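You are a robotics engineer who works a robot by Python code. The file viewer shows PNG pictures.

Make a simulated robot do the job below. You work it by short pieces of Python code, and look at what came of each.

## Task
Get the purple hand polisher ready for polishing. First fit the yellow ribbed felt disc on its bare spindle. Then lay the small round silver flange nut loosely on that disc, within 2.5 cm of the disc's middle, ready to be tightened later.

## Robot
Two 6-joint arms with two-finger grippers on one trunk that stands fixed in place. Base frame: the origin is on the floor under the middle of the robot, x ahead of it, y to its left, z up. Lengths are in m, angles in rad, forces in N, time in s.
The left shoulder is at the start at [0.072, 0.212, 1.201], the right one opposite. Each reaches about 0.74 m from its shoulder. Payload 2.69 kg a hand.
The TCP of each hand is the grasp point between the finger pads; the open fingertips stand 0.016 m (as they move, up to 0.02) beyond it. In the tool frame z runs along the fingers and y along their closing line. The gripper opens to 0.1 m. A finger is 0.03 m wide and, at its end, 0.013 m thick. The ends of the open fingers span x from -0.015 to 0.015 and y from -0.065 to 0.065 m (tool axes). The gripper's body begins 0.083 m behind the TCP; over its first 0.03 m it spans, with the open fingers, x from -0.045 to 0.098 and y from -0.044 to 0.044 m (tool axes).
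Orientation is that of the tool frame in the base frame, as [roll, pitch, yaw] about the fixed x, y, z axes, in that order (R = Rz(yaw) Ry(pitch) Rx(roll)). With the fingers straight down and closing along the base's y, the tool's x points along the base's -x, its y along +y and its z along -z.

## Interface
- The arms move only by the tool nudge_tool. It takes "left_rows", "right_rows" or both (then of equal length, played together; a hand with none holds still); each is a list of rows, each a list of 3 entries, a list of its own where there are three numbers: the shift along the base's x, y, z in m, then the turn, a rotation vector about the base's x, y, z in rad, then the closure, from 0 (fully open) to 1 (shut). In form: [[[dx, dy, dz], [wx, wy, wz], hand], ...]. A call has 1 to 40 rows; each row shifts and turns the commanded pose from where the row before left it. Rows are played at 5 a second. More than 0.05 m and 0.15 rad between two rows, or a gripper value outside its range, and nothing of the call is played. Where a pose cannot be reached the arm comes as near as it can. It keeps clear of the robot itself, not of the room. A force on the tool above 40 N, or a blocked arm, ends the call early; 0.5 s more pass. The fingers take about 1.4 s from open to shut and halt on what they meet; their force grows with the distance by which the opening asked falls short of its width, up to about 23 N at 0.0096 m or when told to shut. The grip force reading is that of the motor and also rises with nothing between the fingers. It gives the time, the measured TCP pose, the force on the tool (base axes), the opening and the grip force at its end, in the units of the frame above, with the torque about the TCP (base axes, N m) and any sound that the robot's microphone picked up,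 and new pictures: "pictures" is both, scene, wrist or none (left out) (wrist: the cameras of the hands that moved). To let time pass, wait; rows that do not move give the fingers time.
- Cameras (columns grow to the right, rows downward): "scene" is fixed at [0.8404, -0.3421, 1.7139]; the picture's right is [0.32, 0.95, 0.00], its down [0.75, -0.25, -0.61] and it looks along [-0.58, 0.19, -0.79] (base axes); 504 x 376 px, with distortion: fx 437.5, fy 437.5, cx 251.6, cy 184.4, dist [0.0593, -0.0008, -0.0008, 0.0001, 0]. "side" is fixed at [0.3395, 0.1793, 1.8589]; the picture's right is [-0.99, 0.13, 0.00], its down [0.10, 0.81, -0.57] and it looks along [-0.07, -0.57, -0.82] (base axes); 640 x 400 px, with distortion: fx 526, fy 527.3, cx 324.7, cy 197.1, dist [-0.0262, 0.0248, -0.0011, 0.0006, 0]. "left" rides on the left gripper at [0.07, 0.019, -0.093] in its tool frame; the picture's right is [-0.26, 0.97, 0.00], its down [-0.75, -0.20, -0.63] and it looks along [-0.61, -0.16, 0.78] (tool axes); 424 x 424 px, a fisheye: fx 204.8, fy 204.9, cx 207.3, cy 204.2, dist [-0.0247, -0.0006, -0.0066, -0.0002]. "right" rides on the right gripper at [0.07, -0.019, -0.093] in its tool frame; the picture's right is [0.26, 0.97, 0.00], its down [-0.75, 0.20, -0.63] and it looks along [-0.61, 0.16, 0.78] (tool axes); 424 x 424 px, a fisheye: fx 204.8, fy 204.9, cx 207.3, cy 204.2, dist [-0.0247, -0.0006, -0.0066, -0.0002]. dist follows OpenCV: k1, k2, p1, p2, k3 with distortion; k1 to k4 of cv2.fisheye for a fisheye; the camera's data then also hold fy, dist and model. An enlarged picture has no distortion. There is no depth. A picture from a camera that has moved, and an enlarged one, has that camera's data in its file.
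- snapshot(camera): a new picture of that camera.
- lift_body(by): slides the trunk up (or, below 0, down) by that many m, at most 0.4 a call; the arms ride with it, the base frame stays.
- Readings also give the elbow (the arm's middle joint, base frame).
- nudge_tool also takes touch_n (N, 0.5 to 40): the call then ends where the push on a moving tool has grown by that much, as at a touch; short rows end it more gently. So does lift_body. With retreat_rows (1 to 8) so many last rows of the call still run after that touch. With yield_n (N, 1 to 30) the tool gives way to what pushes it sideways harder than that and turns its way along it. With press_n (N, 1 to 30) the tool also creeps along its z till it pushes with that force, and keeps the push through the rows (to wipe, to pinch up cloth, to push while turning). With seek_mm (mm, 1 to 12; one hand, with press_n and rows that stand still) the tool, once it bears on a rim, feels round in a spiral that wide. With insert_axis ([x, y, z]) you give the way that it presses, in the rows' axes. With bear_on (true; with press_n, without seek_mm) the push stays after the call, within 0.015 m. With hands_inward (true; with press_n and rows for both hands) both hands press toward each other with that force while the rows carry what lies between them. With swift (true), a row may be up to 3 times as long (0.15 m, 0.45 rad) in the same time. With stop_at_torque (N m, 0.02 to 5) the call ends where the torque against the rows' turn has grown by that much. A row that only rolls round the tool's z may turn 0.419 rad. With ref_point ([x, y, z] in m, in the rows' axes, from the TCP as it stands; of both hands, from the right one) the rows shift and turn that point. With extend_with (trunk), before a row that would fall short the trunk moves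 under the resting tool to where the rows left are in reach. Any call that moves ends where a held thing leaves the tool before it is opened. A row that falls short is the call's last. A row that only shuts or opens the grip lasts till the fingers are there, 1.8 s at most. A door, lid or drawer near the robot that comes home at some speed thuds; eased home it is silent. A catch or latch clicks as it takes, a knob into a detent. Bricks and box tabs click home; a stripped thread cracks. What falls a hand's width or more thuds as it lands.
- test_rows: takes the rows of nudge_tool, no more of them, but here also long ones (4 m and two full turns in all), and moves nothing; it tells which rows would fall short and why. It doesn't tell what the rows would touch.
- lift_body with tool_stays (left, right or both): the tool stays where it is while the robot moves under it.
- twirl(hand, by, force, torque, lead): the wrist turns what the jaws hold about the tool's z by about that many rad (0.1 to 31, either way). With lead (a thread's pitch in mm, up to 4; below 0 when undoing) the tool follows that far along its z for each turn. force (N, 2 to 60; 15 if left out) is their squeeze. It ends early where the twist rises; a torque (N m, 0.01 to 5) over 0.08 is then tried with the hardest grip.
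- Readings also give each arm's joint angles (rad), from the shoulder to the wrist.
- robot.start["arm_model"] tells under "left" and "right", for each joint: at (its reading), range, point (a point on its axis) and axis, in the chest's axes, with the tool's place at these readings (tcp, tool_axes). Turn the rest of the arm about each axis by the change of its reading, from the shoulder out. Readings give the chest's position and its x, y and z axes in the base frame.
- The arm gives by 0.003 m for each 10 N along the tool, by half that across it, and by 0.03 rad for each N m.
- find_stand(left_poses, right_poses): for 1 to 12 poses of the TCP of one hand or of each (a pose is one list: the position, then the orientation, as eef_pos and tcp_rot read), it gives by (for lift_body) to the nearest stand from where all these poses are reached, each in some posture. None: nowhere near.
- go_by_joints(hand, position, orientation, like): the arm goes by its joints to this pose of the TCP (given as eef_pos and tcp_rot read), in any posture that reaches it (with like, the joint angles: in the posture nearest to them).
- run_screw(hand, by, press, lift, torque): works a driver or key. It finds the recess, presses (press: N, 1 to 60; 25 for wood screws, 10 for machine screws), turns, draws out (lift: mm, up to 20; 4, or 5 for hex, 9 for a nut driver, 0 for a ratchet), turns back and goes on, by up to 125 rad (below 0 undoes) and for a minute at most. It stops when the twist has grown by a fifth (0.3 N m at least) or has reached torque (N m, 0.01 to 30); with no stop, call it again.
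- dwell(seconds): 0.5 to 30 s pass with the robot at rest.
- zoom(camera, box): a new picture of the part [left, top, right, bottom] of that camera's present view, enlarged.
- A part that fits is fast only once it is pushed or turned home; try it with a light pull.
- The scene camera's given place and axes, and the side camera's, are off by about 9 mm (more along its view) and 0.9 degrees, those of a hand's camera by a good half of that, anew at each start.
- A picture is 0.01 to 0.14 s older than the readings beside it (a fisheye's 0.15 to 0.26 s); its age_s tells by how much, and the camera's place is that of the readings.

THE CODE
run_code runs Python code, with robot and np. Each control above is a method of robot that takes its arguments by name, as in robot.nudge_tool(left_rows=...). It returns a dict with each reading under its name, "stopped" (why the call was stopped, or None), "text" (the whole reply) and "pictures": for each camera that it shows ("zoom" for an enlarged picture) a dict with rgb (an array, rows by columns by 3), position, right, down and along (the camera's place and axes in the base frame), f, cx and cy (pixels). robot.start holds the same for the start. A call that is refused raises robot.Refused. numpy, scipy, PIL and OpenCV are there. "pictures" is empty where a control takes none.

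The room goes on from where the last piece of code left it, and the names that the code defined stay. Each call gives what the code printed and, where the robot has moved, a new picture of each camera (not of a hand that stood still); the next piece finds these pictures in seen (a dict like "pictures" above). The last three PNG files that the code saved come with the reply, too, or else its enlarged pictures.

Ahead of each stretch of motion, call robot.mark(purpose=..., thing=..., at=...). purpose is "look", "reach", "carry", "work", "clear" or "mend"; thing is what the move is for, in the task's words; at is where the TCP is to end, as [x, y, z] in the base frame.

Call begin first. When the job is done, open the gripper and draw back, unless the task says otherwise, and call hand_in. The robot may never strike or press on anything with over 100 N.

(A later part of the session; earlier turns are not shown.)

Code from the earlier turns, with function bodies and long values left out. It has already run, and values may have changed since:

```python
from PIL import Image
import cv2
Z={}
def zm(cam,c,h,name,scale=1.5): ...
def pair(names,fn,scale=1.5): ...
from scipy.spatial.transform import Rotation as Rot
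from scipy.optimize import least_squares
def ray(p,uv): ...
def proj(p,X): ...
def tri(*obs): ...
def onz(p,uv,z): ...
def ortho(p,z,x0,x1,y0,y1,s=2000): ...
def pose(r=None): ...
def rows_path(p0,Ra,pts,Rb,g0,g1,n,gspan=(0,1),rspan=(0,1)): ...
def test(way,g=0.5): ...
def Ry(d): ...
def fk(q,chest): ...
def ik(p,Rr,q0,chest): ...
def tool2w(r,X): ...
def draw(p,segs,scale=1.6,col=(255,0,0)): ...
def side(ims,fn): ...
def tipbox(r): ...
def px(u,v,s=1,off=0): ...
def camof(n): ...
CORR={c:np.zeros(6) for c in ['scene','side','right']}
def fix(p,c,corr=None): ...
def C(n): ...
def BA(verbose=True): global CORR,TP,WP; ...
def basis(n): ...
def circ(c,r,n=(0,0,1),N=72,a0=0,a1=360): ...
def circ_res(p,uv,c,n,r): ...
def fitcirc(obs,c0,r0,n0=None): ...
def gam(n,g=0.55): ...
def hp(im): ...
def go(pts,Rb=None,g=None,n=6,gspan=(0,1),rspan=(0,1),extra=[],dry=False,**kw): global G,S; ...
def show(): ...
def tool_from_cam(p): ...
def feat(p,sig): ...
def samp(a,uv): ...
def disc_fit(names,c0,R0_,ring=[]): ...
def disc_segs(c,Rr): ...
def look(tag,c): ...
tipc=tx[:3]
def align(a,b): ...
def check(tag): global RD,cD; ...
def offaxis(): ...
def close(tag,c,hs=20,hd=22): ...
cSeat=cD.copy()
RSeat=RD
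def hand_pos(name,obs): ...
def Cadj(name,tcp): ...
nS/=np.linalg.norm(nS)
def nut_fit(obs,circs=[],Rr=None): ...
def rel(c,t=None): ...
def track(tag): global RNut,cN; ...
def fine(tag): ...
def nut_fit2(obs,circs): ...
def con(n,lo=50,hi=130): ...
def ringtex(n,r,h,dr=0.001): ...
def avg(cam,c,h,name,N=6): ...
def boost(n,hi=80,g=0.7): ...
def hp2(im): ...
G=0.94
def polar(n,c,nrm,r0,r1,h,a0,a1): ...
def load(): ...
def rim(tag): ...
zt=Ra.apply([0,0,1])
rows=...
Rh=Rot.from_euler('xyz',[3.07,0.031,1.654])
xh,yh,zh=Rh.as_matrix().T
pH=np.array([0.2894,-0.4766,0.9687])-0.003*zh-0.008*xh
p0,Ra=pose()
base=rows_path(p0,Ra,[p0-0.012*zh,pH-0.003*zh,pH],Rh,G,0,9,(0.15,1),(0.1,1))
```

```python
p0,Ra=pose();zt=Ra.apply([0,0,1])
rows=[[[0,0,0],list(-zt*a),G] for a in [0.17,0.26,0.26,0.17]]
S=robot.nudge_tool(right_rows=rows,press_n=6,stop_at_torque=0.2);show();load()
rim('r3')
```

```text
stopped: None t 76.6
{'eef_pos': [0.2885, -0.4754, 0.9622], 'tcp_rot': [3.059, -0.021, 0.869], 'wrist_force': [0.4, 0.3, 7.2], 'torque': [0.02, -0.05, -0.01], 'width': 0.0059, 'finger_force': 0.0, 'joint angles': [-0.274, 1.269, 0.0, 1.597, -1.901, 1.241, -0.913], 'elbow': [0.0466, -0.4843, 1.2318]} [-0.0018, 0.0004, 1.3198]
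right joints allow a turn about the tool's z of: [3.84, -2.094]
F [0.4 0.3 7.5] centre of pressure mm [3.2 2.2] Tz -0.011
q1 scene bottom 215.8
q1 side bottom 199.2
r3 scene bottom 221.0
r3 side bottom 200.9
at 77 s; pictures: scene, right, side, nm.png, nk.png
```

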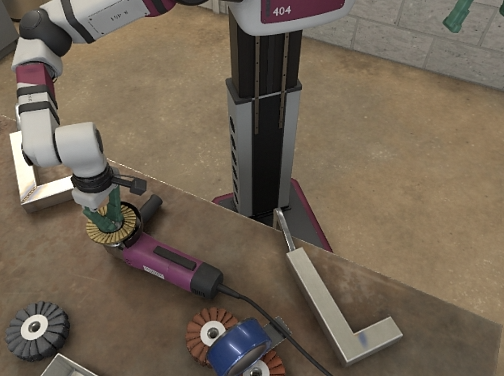

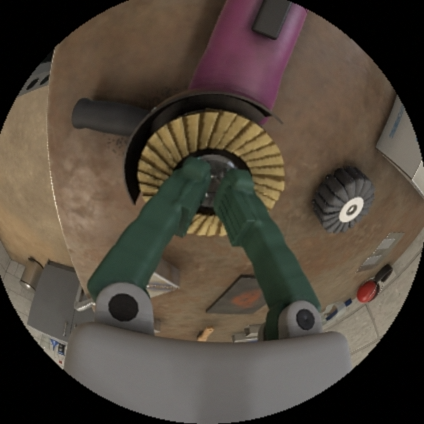

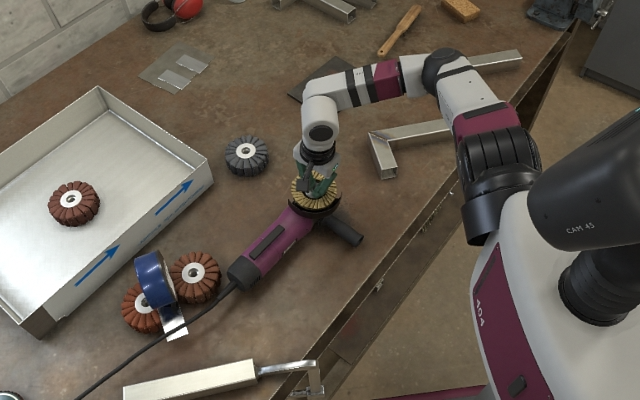

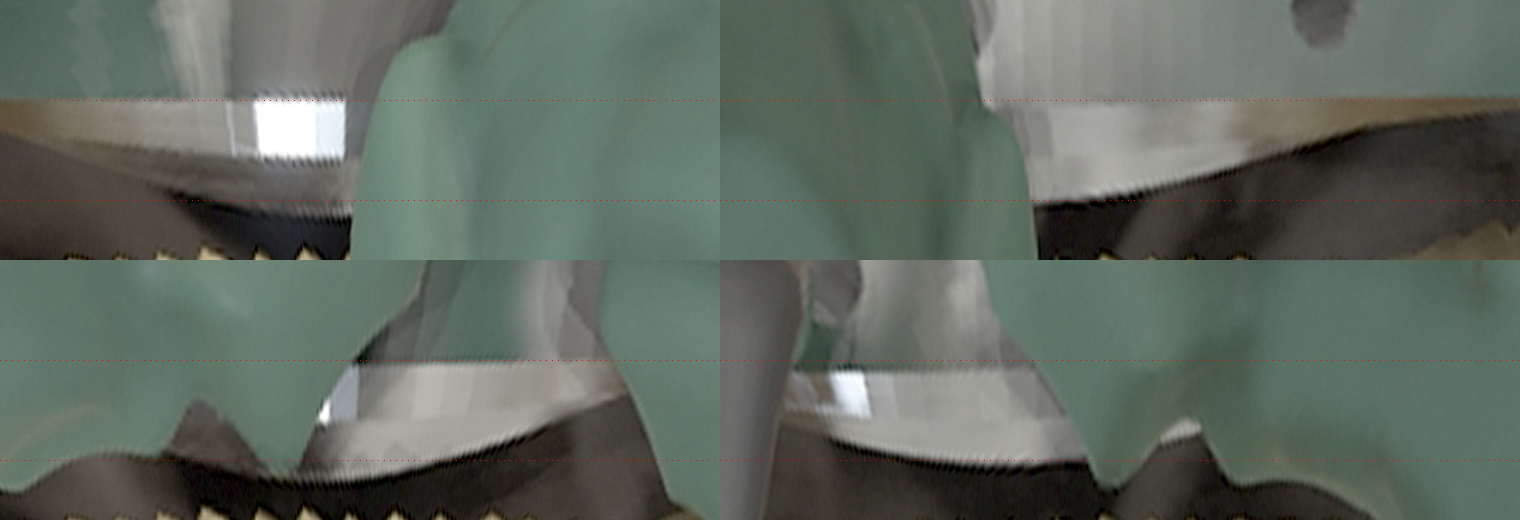

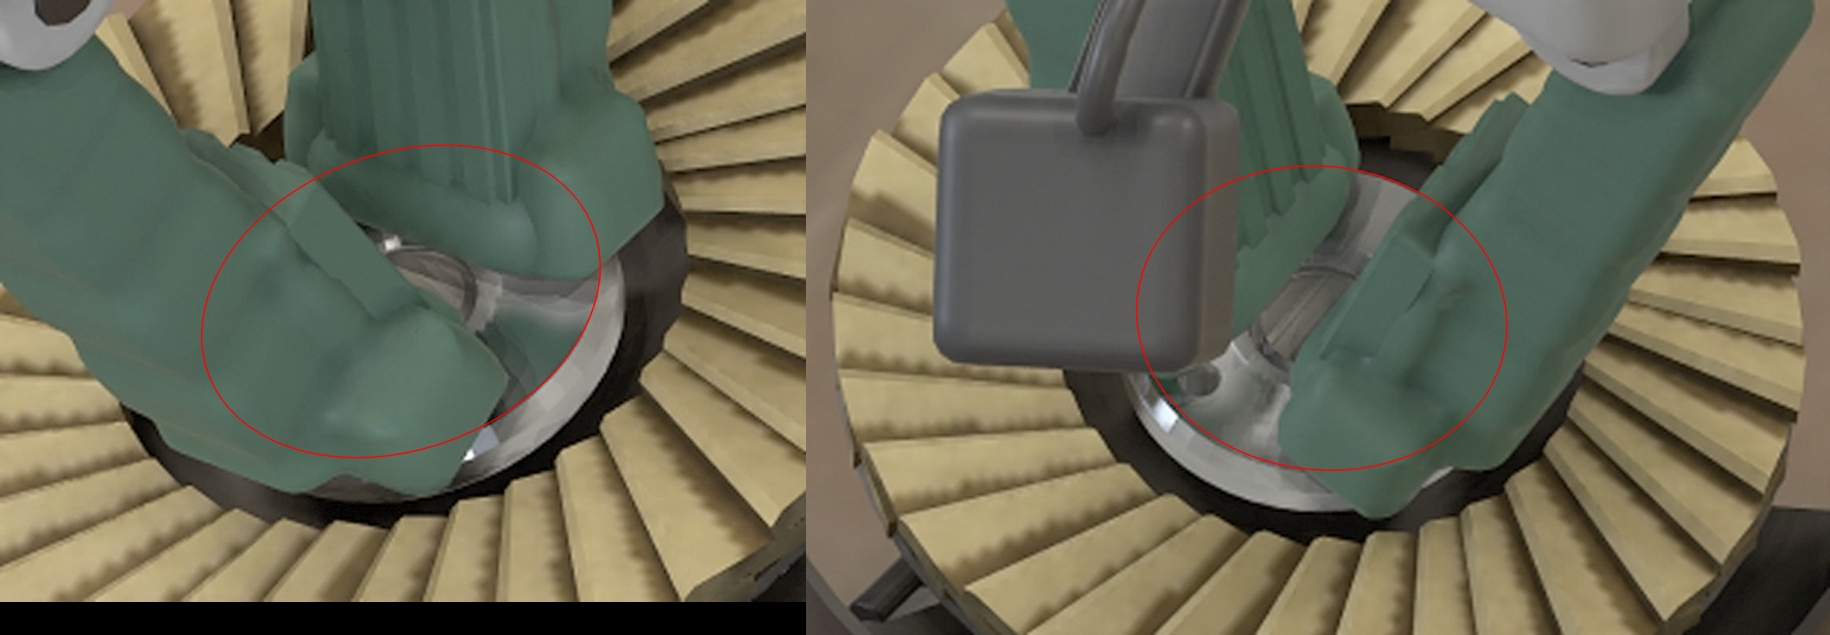

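```python
robot.mark(purpose='mend',thing='yellow felt disc',at=[0.2912,-0.485,0.953])
p0,Ra=pose()
go([p0-0.012*zh,pH-0.003*zh,pH],Rh,0,9,(0.15,0.9),(0.15,1),extra=[[[0,0,0],[0,0,0],0]]*2,pictures='both')
rim('r4')
ns=look('r4w',tipc)
for cam,h in (('scene',70),('side',80)):
    uv=proj(fix(robot.start['pictures'][cam],cam),tipc)[0];zm(cam,uv,h,{'scene':'s_','side':'d_'}[cam]+'r4w')
side([draw(gam(k,.7),[],1.6) for k in ns],'r4w.png')
```

```text
stopped: None t 78.8
{'eef_pos': [0.289, -0.4872, 0.9701], 'tcp_rot': [3.079, 0.038, 1.648], 'wrist_force': [1.3, 0.1, -0.4], 'mean force': [-0.27, 0.27, -0.41], 'torque': [0.0, -0.04, 0.0], 'width': 0.1, 'finger_force': 0.0, 'joint angles': [-0.274, 1.304, 0.0, 1.564, -1.852, 1.239, -1.731], 'elbow': [0.0515, -0.4906, 1.2444]} [0.0018, -0.0007, 1.3205]
right joints allow a turn about the tool's z of: [4.712, -1.222]
q1 scene bottom 215.8
q1 side bottom 199.2
r4 scene bottom 211.7
r4 side bottom 204.9
at 79 s; pictures: scene, right, side, nm.png, nk.png, r4w.png
```

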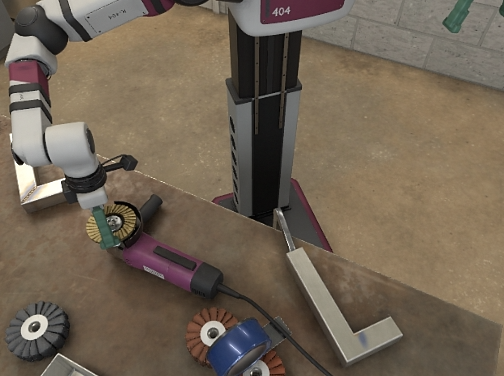

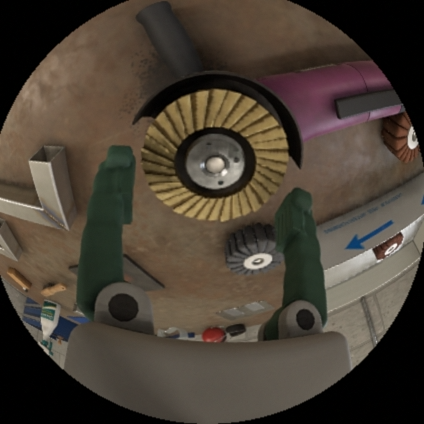

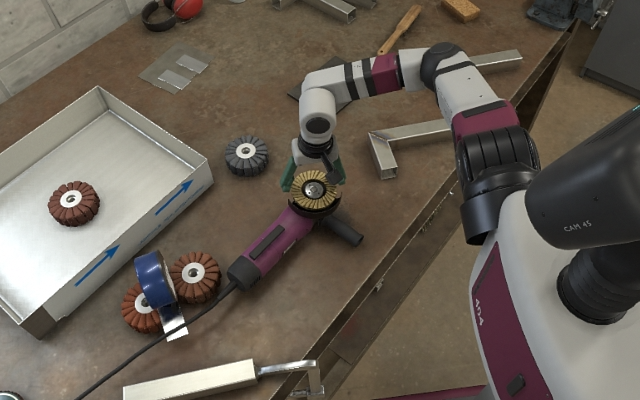

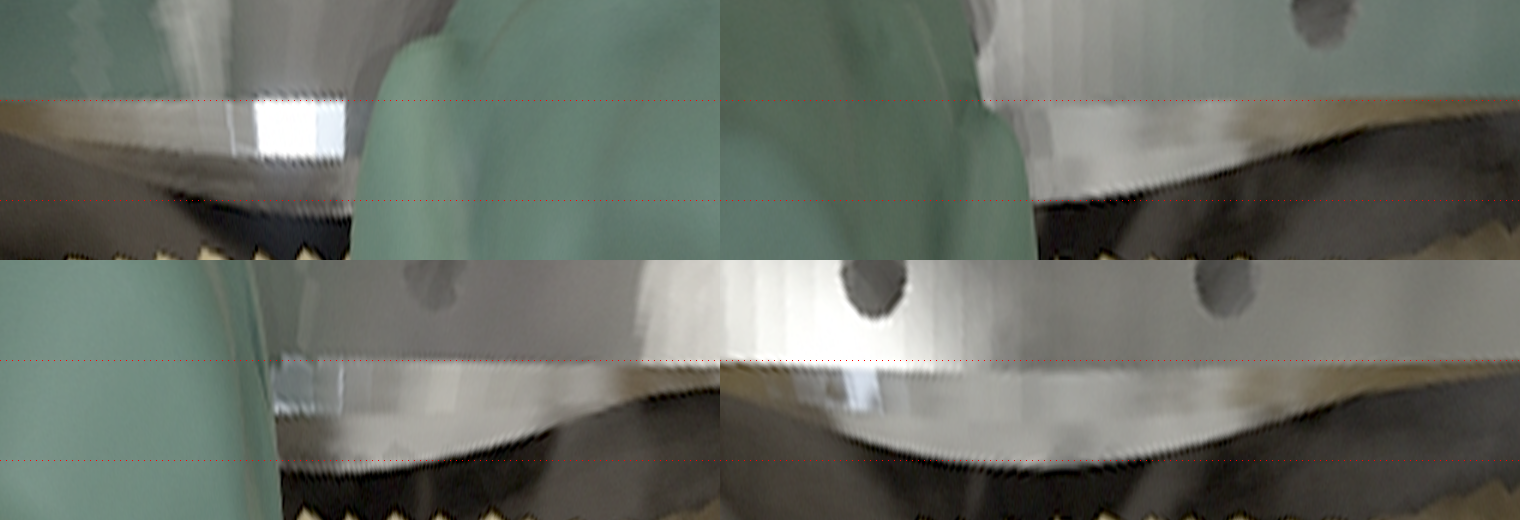

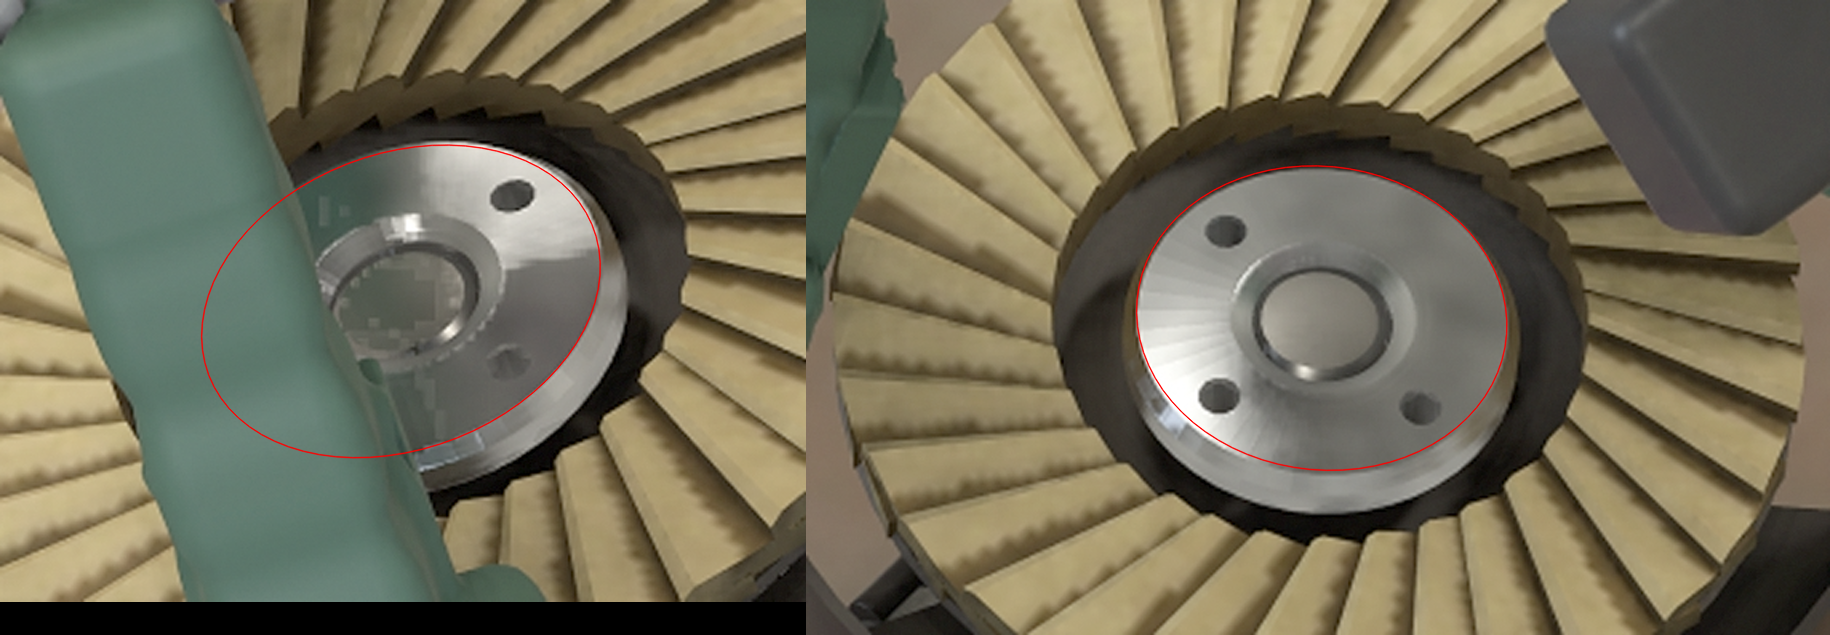

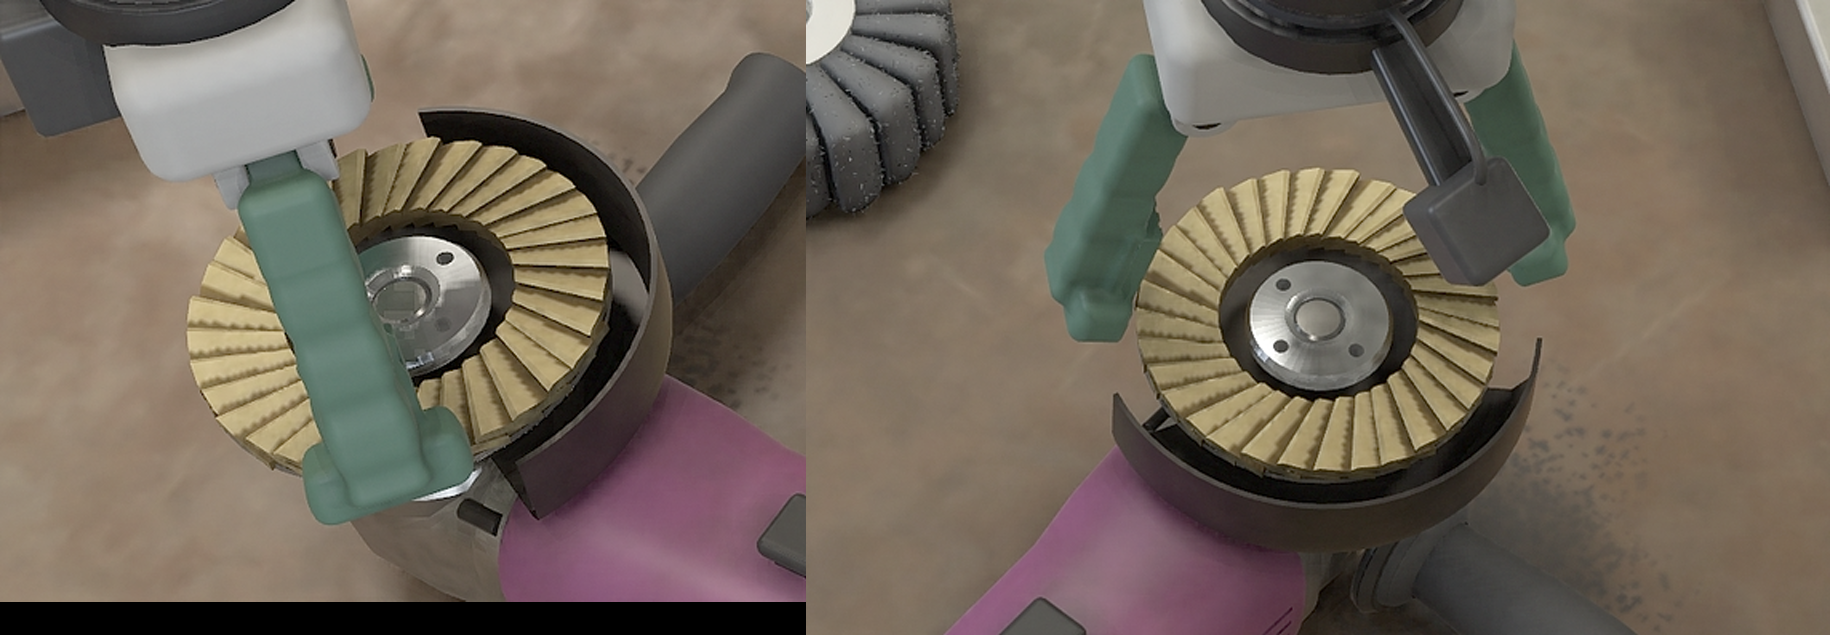

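```python
print(CORR)
p=zm('right',(215,175),230,'h_r4');Image.fromarray(p['rgb']).resize((1272,1272),Image.BICUBIC).save('h_r4.png')
print({k:v for k,v in p.items() if k!='rgb'},p['rgb'].shape)
```

```text
{'scene': array([-0.0088, -0.004 , -0.0032, -0.0068,  0.0011, -0.0083]), 'side': array([-0.0054, -0.0096,  0.0004, -0.0001, -0.0044, -0.0116]), 'right': array([ 0.0025,  0.0062, -0.0047, -0.0041, -0.0038, -0.0004])}
{'position': array([ 0.2609, -0.4151,  1.059 ]), 'right': array([0.9417, 0.3326, 0.0515]), 'down': array([ 0.215 , -0.7121,  0.6684]), 'along': array([ 0.259 , -0.6183, -0.7421]), 'f': 255.6, 'cx': 191.7, 'cy': 280.9, 'age_s': 0.185} (424, 424, 3)
at 79 s; pictures: h_r4.png
```

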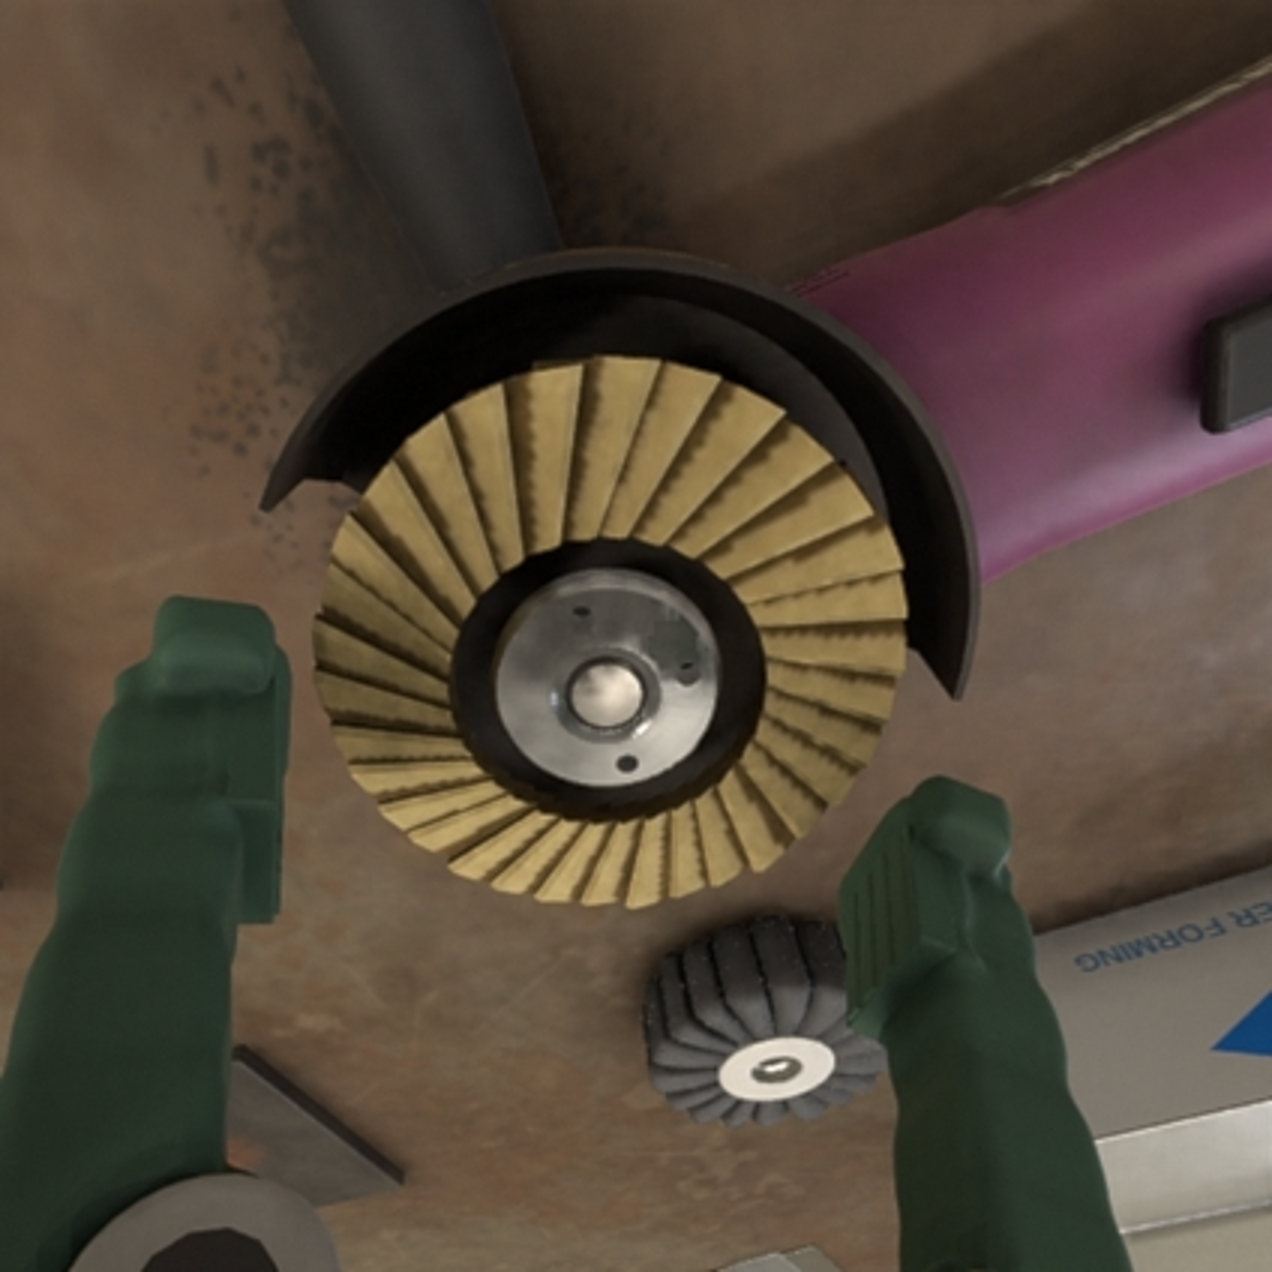

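```python
Z['r_r4']=Z['h_r4']
cD,RD=disc_fit(['s_r4','d_r4'],cSeat,RSeat);print('seat diff',(cD-cSeat).round(4),(RD*RSeat.inv()).as_rotvec().round(3))
nD=RD.apply([0,0,1])
pc=C('r_r4');t_,R_=tool_from_cam(Z['r_r4']);print('tcp by cam',t_,pose()[0])
outp=[(314,620),(316,668),(333,725),(358,513),(447,413),(505,381),(663,360),(722,376),(785,411),(875,510),(902,570),(906,660),(866,765),(796,838),(715,887),(630,908),(540,902),(450,870),(380,815)]
def f(x):
    q=dict(pc);q['position']=pc['position']+x
    r=[circ_res(q,px(u,v,3),cD+nD*0.0145,nD,0.0497) for u,v in outp]
    r+=list((proj(q,tipc)[0]-px(607,692,3))*0.0005)
    return np.array(r)
s=least_squares(f,np.zeros(3),x_scale=.001);print('cam shift',s.x,np.round(s.fun*1000,1))
tc=t_+s.x
print('disc top centre in tool',R_.inv().apply(cD+nD*0.0145-tc).round(4),'normal',R_.inv().apply(nD).round(3))
q=dict(pc);q['position']=pc['position']+s.x
def onx(uv,x0):
    o,d=ray(q,uv);o=R_.inv().apply(o-tc);d=R_.inv().apply(d);return o+d*(x0-o[0])/d[0]
for nm,uv,x0 in [('L lump out',(163,600),.017),('L lump in',(268,608),.017),('R lump in',(922,783),.017),('R lump out',(1004,798),.017),('L pad top',(272,803),.011),('R pad top',(918,945),.011),('L pad low',(272,690),.011),('R pad low',(908,826),.011)]:
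    print(nm,onx(px(*uv,3),x0).round(4))
# finger boxes drawn in fixed cameras
def fb(tc,R_,yi=.052):
    out=[]
    for sg in (1,-1):
        out.append(tc+R_.apply([[-.017,sg*yi,.022],[.017,sg*yi,.022],[.017,sg*.066,.022],[-.017,sg*.066,.022],[-.017,sg*yi,.022]]))
    return out
side([draw(gam(k,.7),fb(tc,R_)+[circ(cD+nD*0.0145,0.0497,nD)],1.8) for k in ['s_r4w','d_r4w']],'r4x.png')
```

```text
corr [(11865, np.float64(0.94)), (23204, np.float64(0.93))] hub [ 0.291  -0.4766  0.9254] normal [-0.0861  0.0237  0.996 ] spin 0.057
seat diff [-0.0002 -0.     -0.0003] [-0.002 -0.     0.002]
tcp by cam [ 0.2913 -0.4863  0.97  ] [ 0.289  -0.4872  0.9701]
cam shift [-0.0009 -0.0011 -0.0017] [ 0.1 -0.1 -0.7 -1.3 -0.4 -0.   0.6  0.4  0.  -0.1  0.4  0.3 -0.3 -1.2 -0.3  0.4  0.4  0.8  0.8 -0.   0.7]
disc top centre in tool [ 0.0121 -0.0016  0.028 ] normal [-0.007 -0.021 -1.   ]
L lump out [ 0.017  -0.069   0.0152]
L lump in [ 0.017  -0.0563  0.0207]
R lump in [0.017  0.0519 0.0159]
R lump out [0.017  0.0687 0.0177]
L pad top [ 0.011  -0.0444 -0.0168]
R pad top [ 0.011   0.0412 -0.0186]
L pad low [ 0.011  -0.0518  0.008 ]
R pad low [0.011  0.0511 0.0113]
at 79 s; pictures: none, as the robot has not moved
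```

```python
import os;print(os.getcwd(),os.path.exists('r4x.png'))
for cam,h in (('scene',50),('side',56)):
    uv=proj(fix(robot.start['pictures'][cam],cam),tipc)[0];zm(cam,uv,h,{'scene':'s_','side':'d_'}[cam]+'r4v')
side([draw(gam(k,.7),fb(tc,R_)+[circ(cD+nD*0.0145,0.0497,nD)],1.7) for k in ['s_r4v','d_r4v']],'r4y.png')
```

```text
/workdir/runs/start0 True
at 79 s; pictures: r4y.png
```

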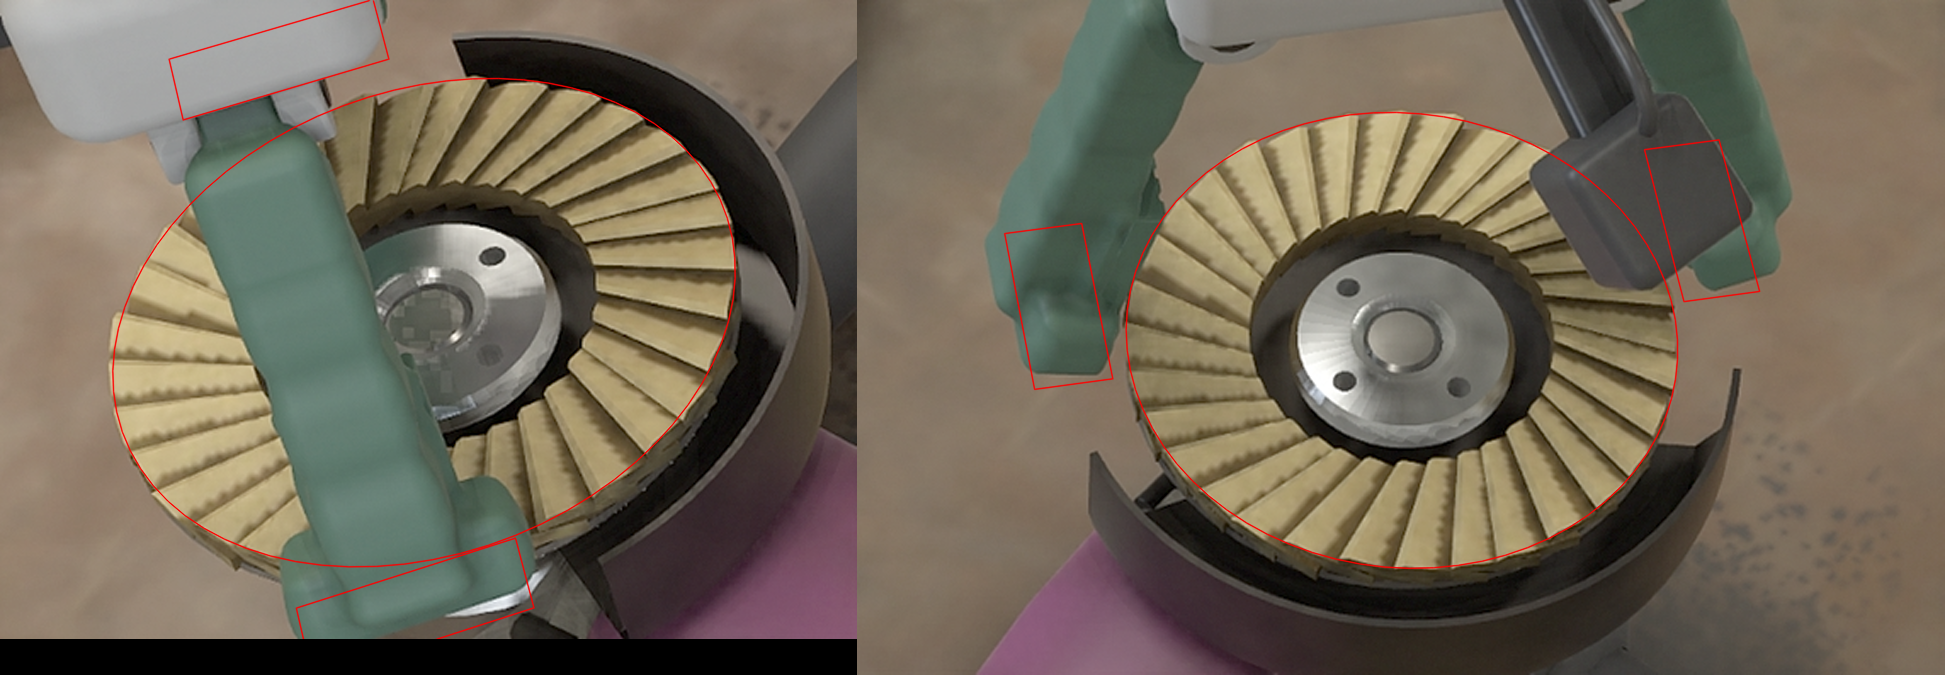

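```python
p0,Ra=pose();xh,yh,zh=Ra.as_matrix().T
Rh2=align(zh,-nS)*Ra if False else Ra
tg=p0+0.0055*xh+0.0185*zh
print(tg)
go([p0+0.0055*xh+0.002*zh,p0+0.0055*xh+0.006*zh,tg],Ra,0,5,extra=[[[0,0,0],[0,0,0],0]]*2,touch_n=4,pictures='both')
ns=['s_r5','d_r5']
for cam,h in (('scene',54),('side',60)):
    uv=proj(fix(robot.start['pictures'][cam],cam),tipc)[0];zm(cam,uv,h,{'scene':'s_','side':'d_'}[cam]+'r5')
side([draw(gam(k,.7),[circ(cD+nD*0.0145,0.0497,nD)],1.7) for k in ns],'r5.png')
p=zm('right',(215,185),230,'r_r5');Image.fromarray(p['rgb']).resize((1272,1272),Image.BICUBIC).save('h_r5.png')
```

```text
[ 0.2898 -0.4823  0.9514]
stopped: stopped in row 5 (right hand): the force on the tool changed by as much as was asked; the commanded pose now lies on the row's line, as far along as the tool got t 80.3
{'eef_pos': [0.2915, -0.4809, 0.9583], 'tcp_rot': [3.08, 0.035, 1.644], 'wrist_force': [-1.0, 1.5, -0.5], 'torque': [0.01, 0.02, -0.02], 'width': 0.1, 'finger_force': 0.1, 'joint angles': [-0.257, 1.257, 0.0, 1.564, -1.901, 1.257, -1.723], 'elbow': [0.05, -0.4845, 1.2306]} [0.0012, -0.0014, 1.3192]
right joints allow a turn about the tool's z of: [4.712, -1.222]
stopped in row 5 (right hand): the force on the tool changed by as much as was asked; the commanded pose now lies on the row's line, as far along as the tool got
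at 80 s; pictures: scene, right, side, r5.png, h_r5.png
```

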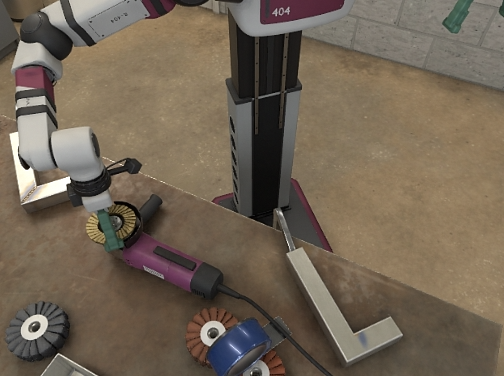

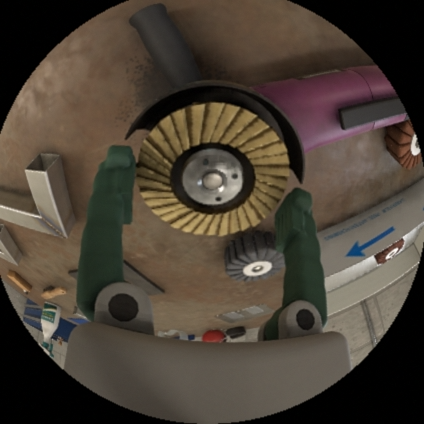

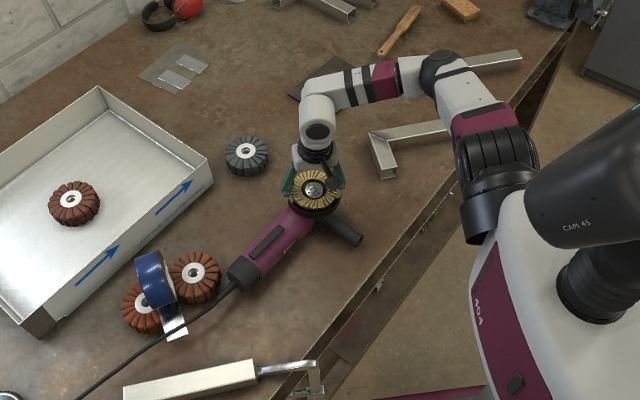

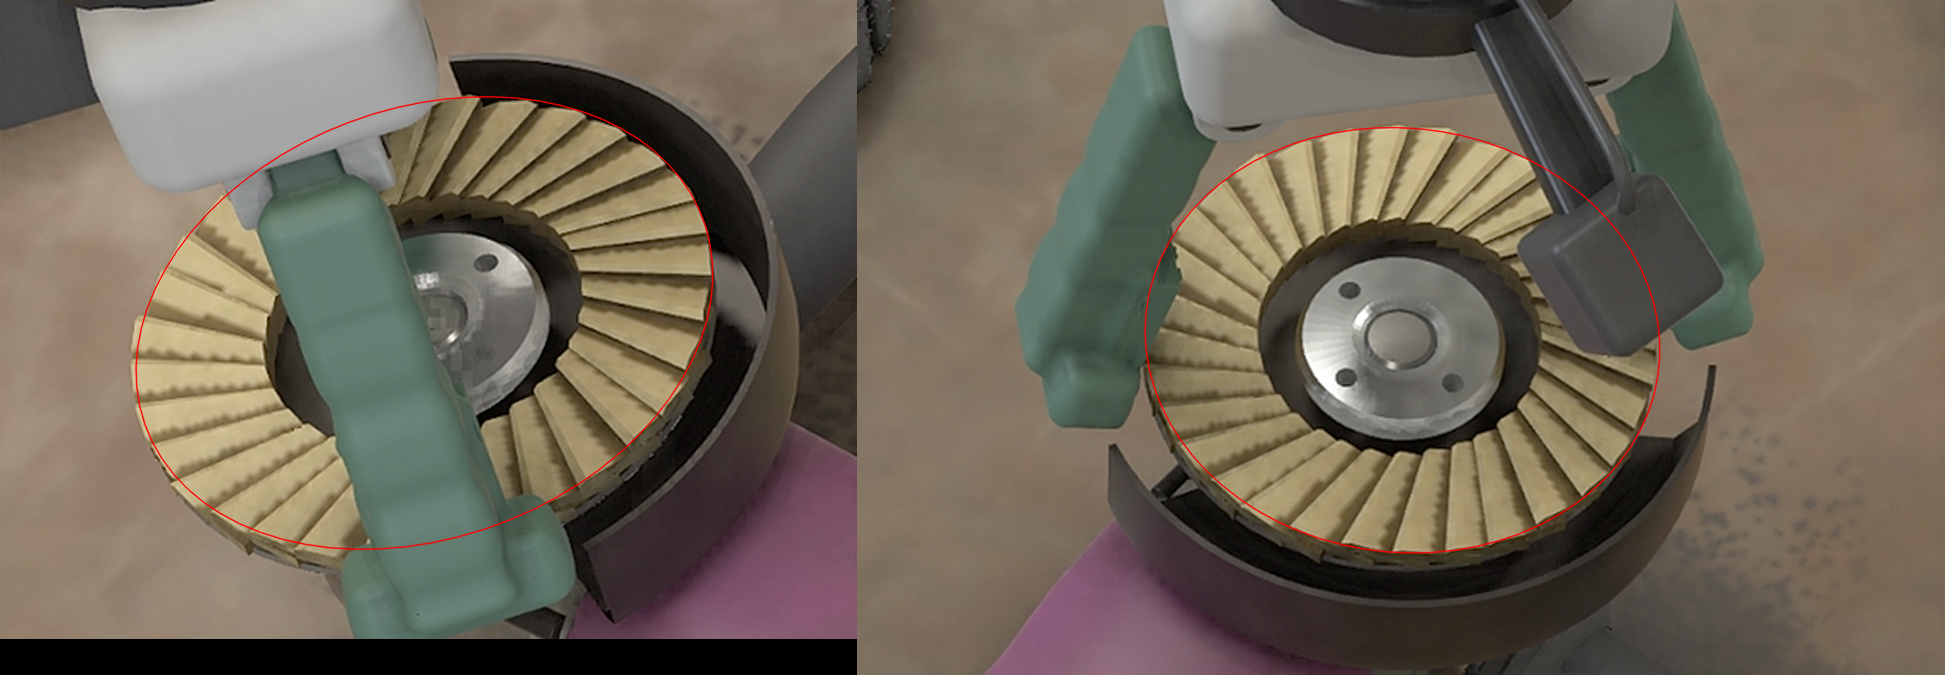

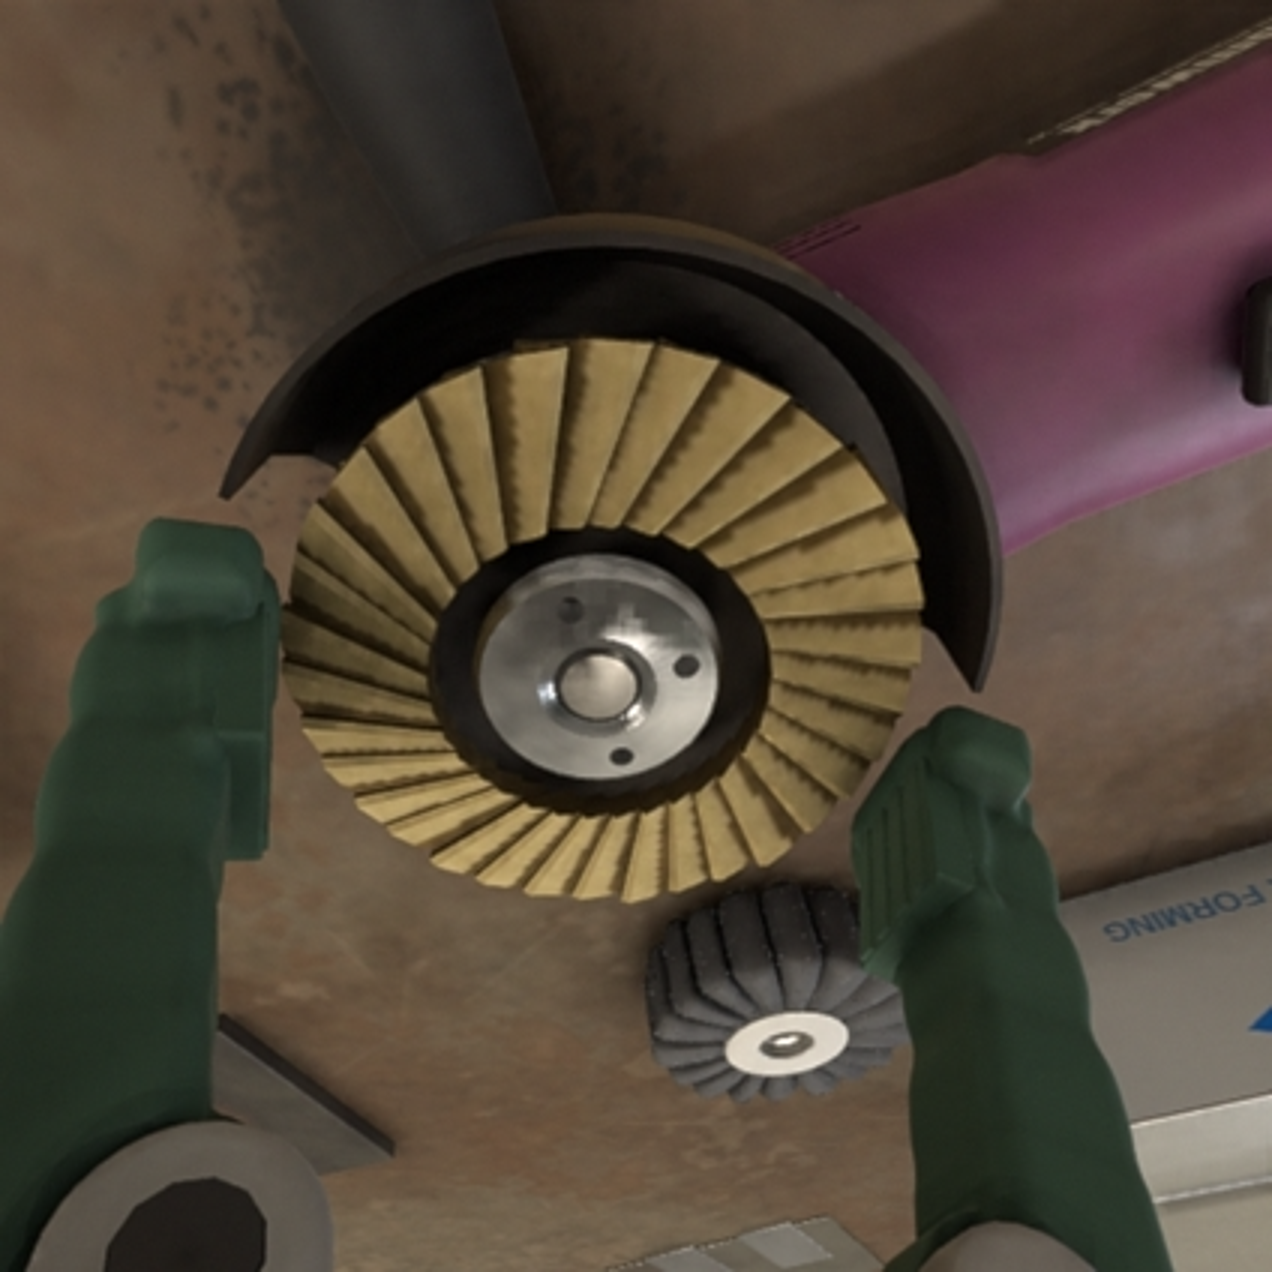

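```python
ns=close('r5c',tipc,28,30)
cD5,RD5=disc_fit(ns,cSeat,RSeat);print('seat diff',(cD5-cSeat).round(4),(RD5*RSeat.inv()).as_rotvec().round(3))
def disc_in_tool(name,outp,cpx,cD,nD):
    pc=C(name);t_,R_=tool_from_cam(Z[name])
    def f(x):
        q=dict(pc);q['position']=pc['position']+x
        r=[circ_res(q,px(u,v,3),cD+nD*0.0145,nD,0.0497) for u,v in outp]
        if cpx is not None: r+=list((proj(q,tipc)[0]-px(*cpx,3))*0.0005)
        return np.array(r)
    s=least_squares(f,np.zeros(3),x_scale=.001);tc=t_+s.x
    print('res',np.round(s.fun*1000,1),'tcp',tc.round(4),'disc top centre in tool',R_.inv().apply(cD+nD*0.0145-tc).round(4),'normal',R_.inv().apply(nD).round(3))
    return tc,R_
tc,R_=disc_in_tool('r_r5',[(282,605),(284,660),(300,717),(320,500),(418,400),(482,367),(657,340),(720,360),(790,393),(888,492),(918,560),(920,662),(880,762),(807,834),(718,884),(627,902),(527,894),(432,862),(357,806)],(599,685),cD,nD)
p=zm('right',(135,175),70,'r_r5a');q=zm('right',(290,200),70,'r_r5b')
side([cv2.resize((255*(i['rgb']/255.)**.7).astype(np.uint8),None,fx=2,fy=2,interpolation=cv2.INTER_CUBIC) for i in (p,q)],'h_r5ab.png')
```

```text
corr [(13223, np.float64(0.94)), (21045, np.float64(0.93))] hub [ 0.2913 -0.4769  0.9257] normal [-0.082   0.0229  0.9964] spin 0.057
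seat diff [ 0.0002 -0.0002 -0.    ] [-0.001  0.004  0.001]
res [ 0.1  0.1  0.  -0.6 -0.5 -0.4  0.7  0.1  0.1  0.   0.2 -0.  -0.  -0.6  0.2  0.2 -0.2  0.4  0.3  0.1  0.4] tcp [ 0.2909 -0.4816  0.9573] disc top centre in tool [ 0.006  -0.0018  0.0172] normal [-0.006 -0.023 -1.   ]
at 80 s; pictures: h_r5ab.png
```

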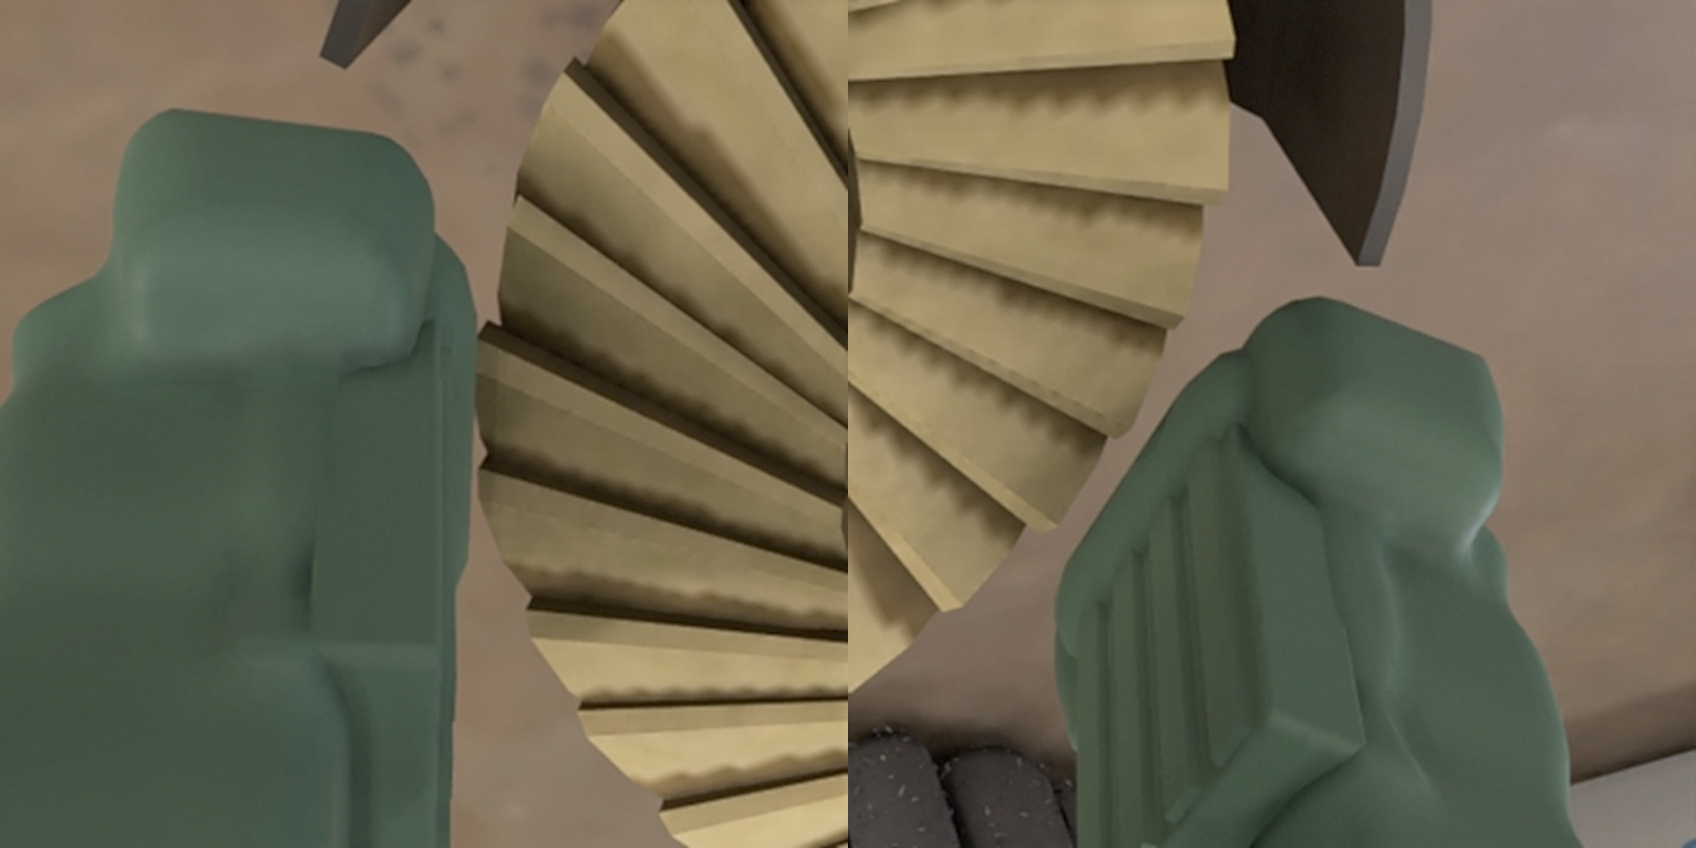

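```python
def slope(name,uv):
    pc=C(name);t_,R_=tool_from_cam(Z[name]);o,d=ray(pc,px(uv[0],uv[1],2));o=R_.inv().apply(o-t_);d=R_.inv().apply(d)
    return o[1:],d[1]/d[2],(o+d*(0.012-o[2])/d[2])
for nm,name,uv in [('L lip','r_r5a',(474,310)),('L lip','r_r5a',(474,400)),('L lip','r_r5a',(467,540)),('L disc','r_r5a',(479,335)),('L disc','r_r5a',(477,410)),('L disc','r_r5a',(479,490)),
  ('R lip','r_r5b',(1200-848,380)),('R lip','r_r5b',(1130-848,473)),('R lip','r_r5b',(1070-848,555)),('R disc','r_r5b',(1183-848,320)),('R disc','r_r5b',(1122-848,432)),('R disc','r_r5b',(1057-848,525)),('R disc','r_r5b',(1155-848,368))]:
    o,m,X=slope(name,uv)
    if 'lip' in nm:
        sg=-1 if nm[0]=='L' else 1;rho=.004
        print(nm,'x',X[0].round(4),'inner y',round(X[1]+sg*rho*(np.hypot(1,m)-1),4))
    else: print(nm,'x',X[0].round(4),'y at felt top',round(o[0]+m*(0.0172-o[1]),4))
```

```text
L lip x 0.0122 inner y -0.0504
L lip x 0.0064 inner y -0.0502
L lip x -0.0035 inner y -0.0502
L disc x 0.0107 y at felt top -0.0513
L disc x 0.0057 y at felt top -0.0512
L disc x 0.0003 y at felt top -0.0508
R lip x 0.0134 inner y 0.0483
R lip x 0.0052 inner y 0.0477
R lip x -0.0024 inner y 0.0473
R disc x 0.0173 y at felt top 0.0474
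R disc x 0.0082 y at felt top 0.0481
R disc x -0.0002 y at felt top 0.0477
R disc x 0.0135 y at felt top 0.0476
at 80 s; pictures: none, as the robot has not moved
```

```python
p0,Ra=pose();xh,yh,zh=Ra.as_matrix().T;ax_=-nS
rows=[[list(-0.0011*yh),[0,0,0],0],[list(0.001*ax_),[0,0,0],0]]+[[list(0.0023*ax_),[0,0,0],0]]*3+[[[0,0,0],[0,0,0],0]]*2
S=robot.nudge_tool(right_rows=rows,touch_n=8,pictures='both');G=0;show()
ns=close('r6c',tipc,28,30)
cD6,RD6=disc_fit(ns,cSeat,RSeat);print('seat diff',(cD6-cSeat).round(4),(RD6*RSeat.inv()).as_rotvec().round(3))
p=zm('right',(215,185),230,'r_r6');Image.fromarray(p['rgb']).resize((1272,1272),Image.BICUBIC).save('h_r6.png')
p=zm('right',(135,175),70,'r_r6a');q=zm('right',(290,200),70,'r_r6b')
side([cv2.resize((255*(i['rgb']/255.)**.7).astype(np.uint8),None,fx=2,fy=2,interpolation=cv2.INTER_CUBIC) for i in (p,q)],'h_r6ab.png')
```

```text
stopped: stopped in row 5 (right hand): the force on the tool changed by as much as was asked; the commanded pose now lies on the row's line, as far along as the tool got t 81.8
{'eef_pos': [0.29, -0.4825, 0.958], 'tcp_rot': [3.081, 0.036, 1.647], 'wrist_force': [-0.9, -0.7, 1.6], 'torque': [-0.03, 0.09, 0.03], 'width': 0.1, 'finger_force': 0.0, 'joint angles': [-0.257, 1.253, 0.0, 1.56, -1.904, 1.257, -1.728], 'elbow': [0.05, -0.4845, 1.2306]} [0.0008, -0.0009, 1.3192]
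right joints allow a turn about the tool's z of: [4.712, -1.222]
stopped in row 5 (right hand): the force on the tool changed by as much as was asked; the commanded pose now lies on the row's line, as far along as the tool got
corr [(13363, np.float64(0.93)), (20989, np.float64(0.93))] hub [ 0.2908 -0.4764  0.9256] normal [-0.0891  0.0286  0.9956] spin 0.057
seat diff [-0.0003  0.0002 -0.0001] [-0.007 -0.003  0.001]
at 82 s; pictures: scene, side, h_r6.png, h_r6ab.png
```

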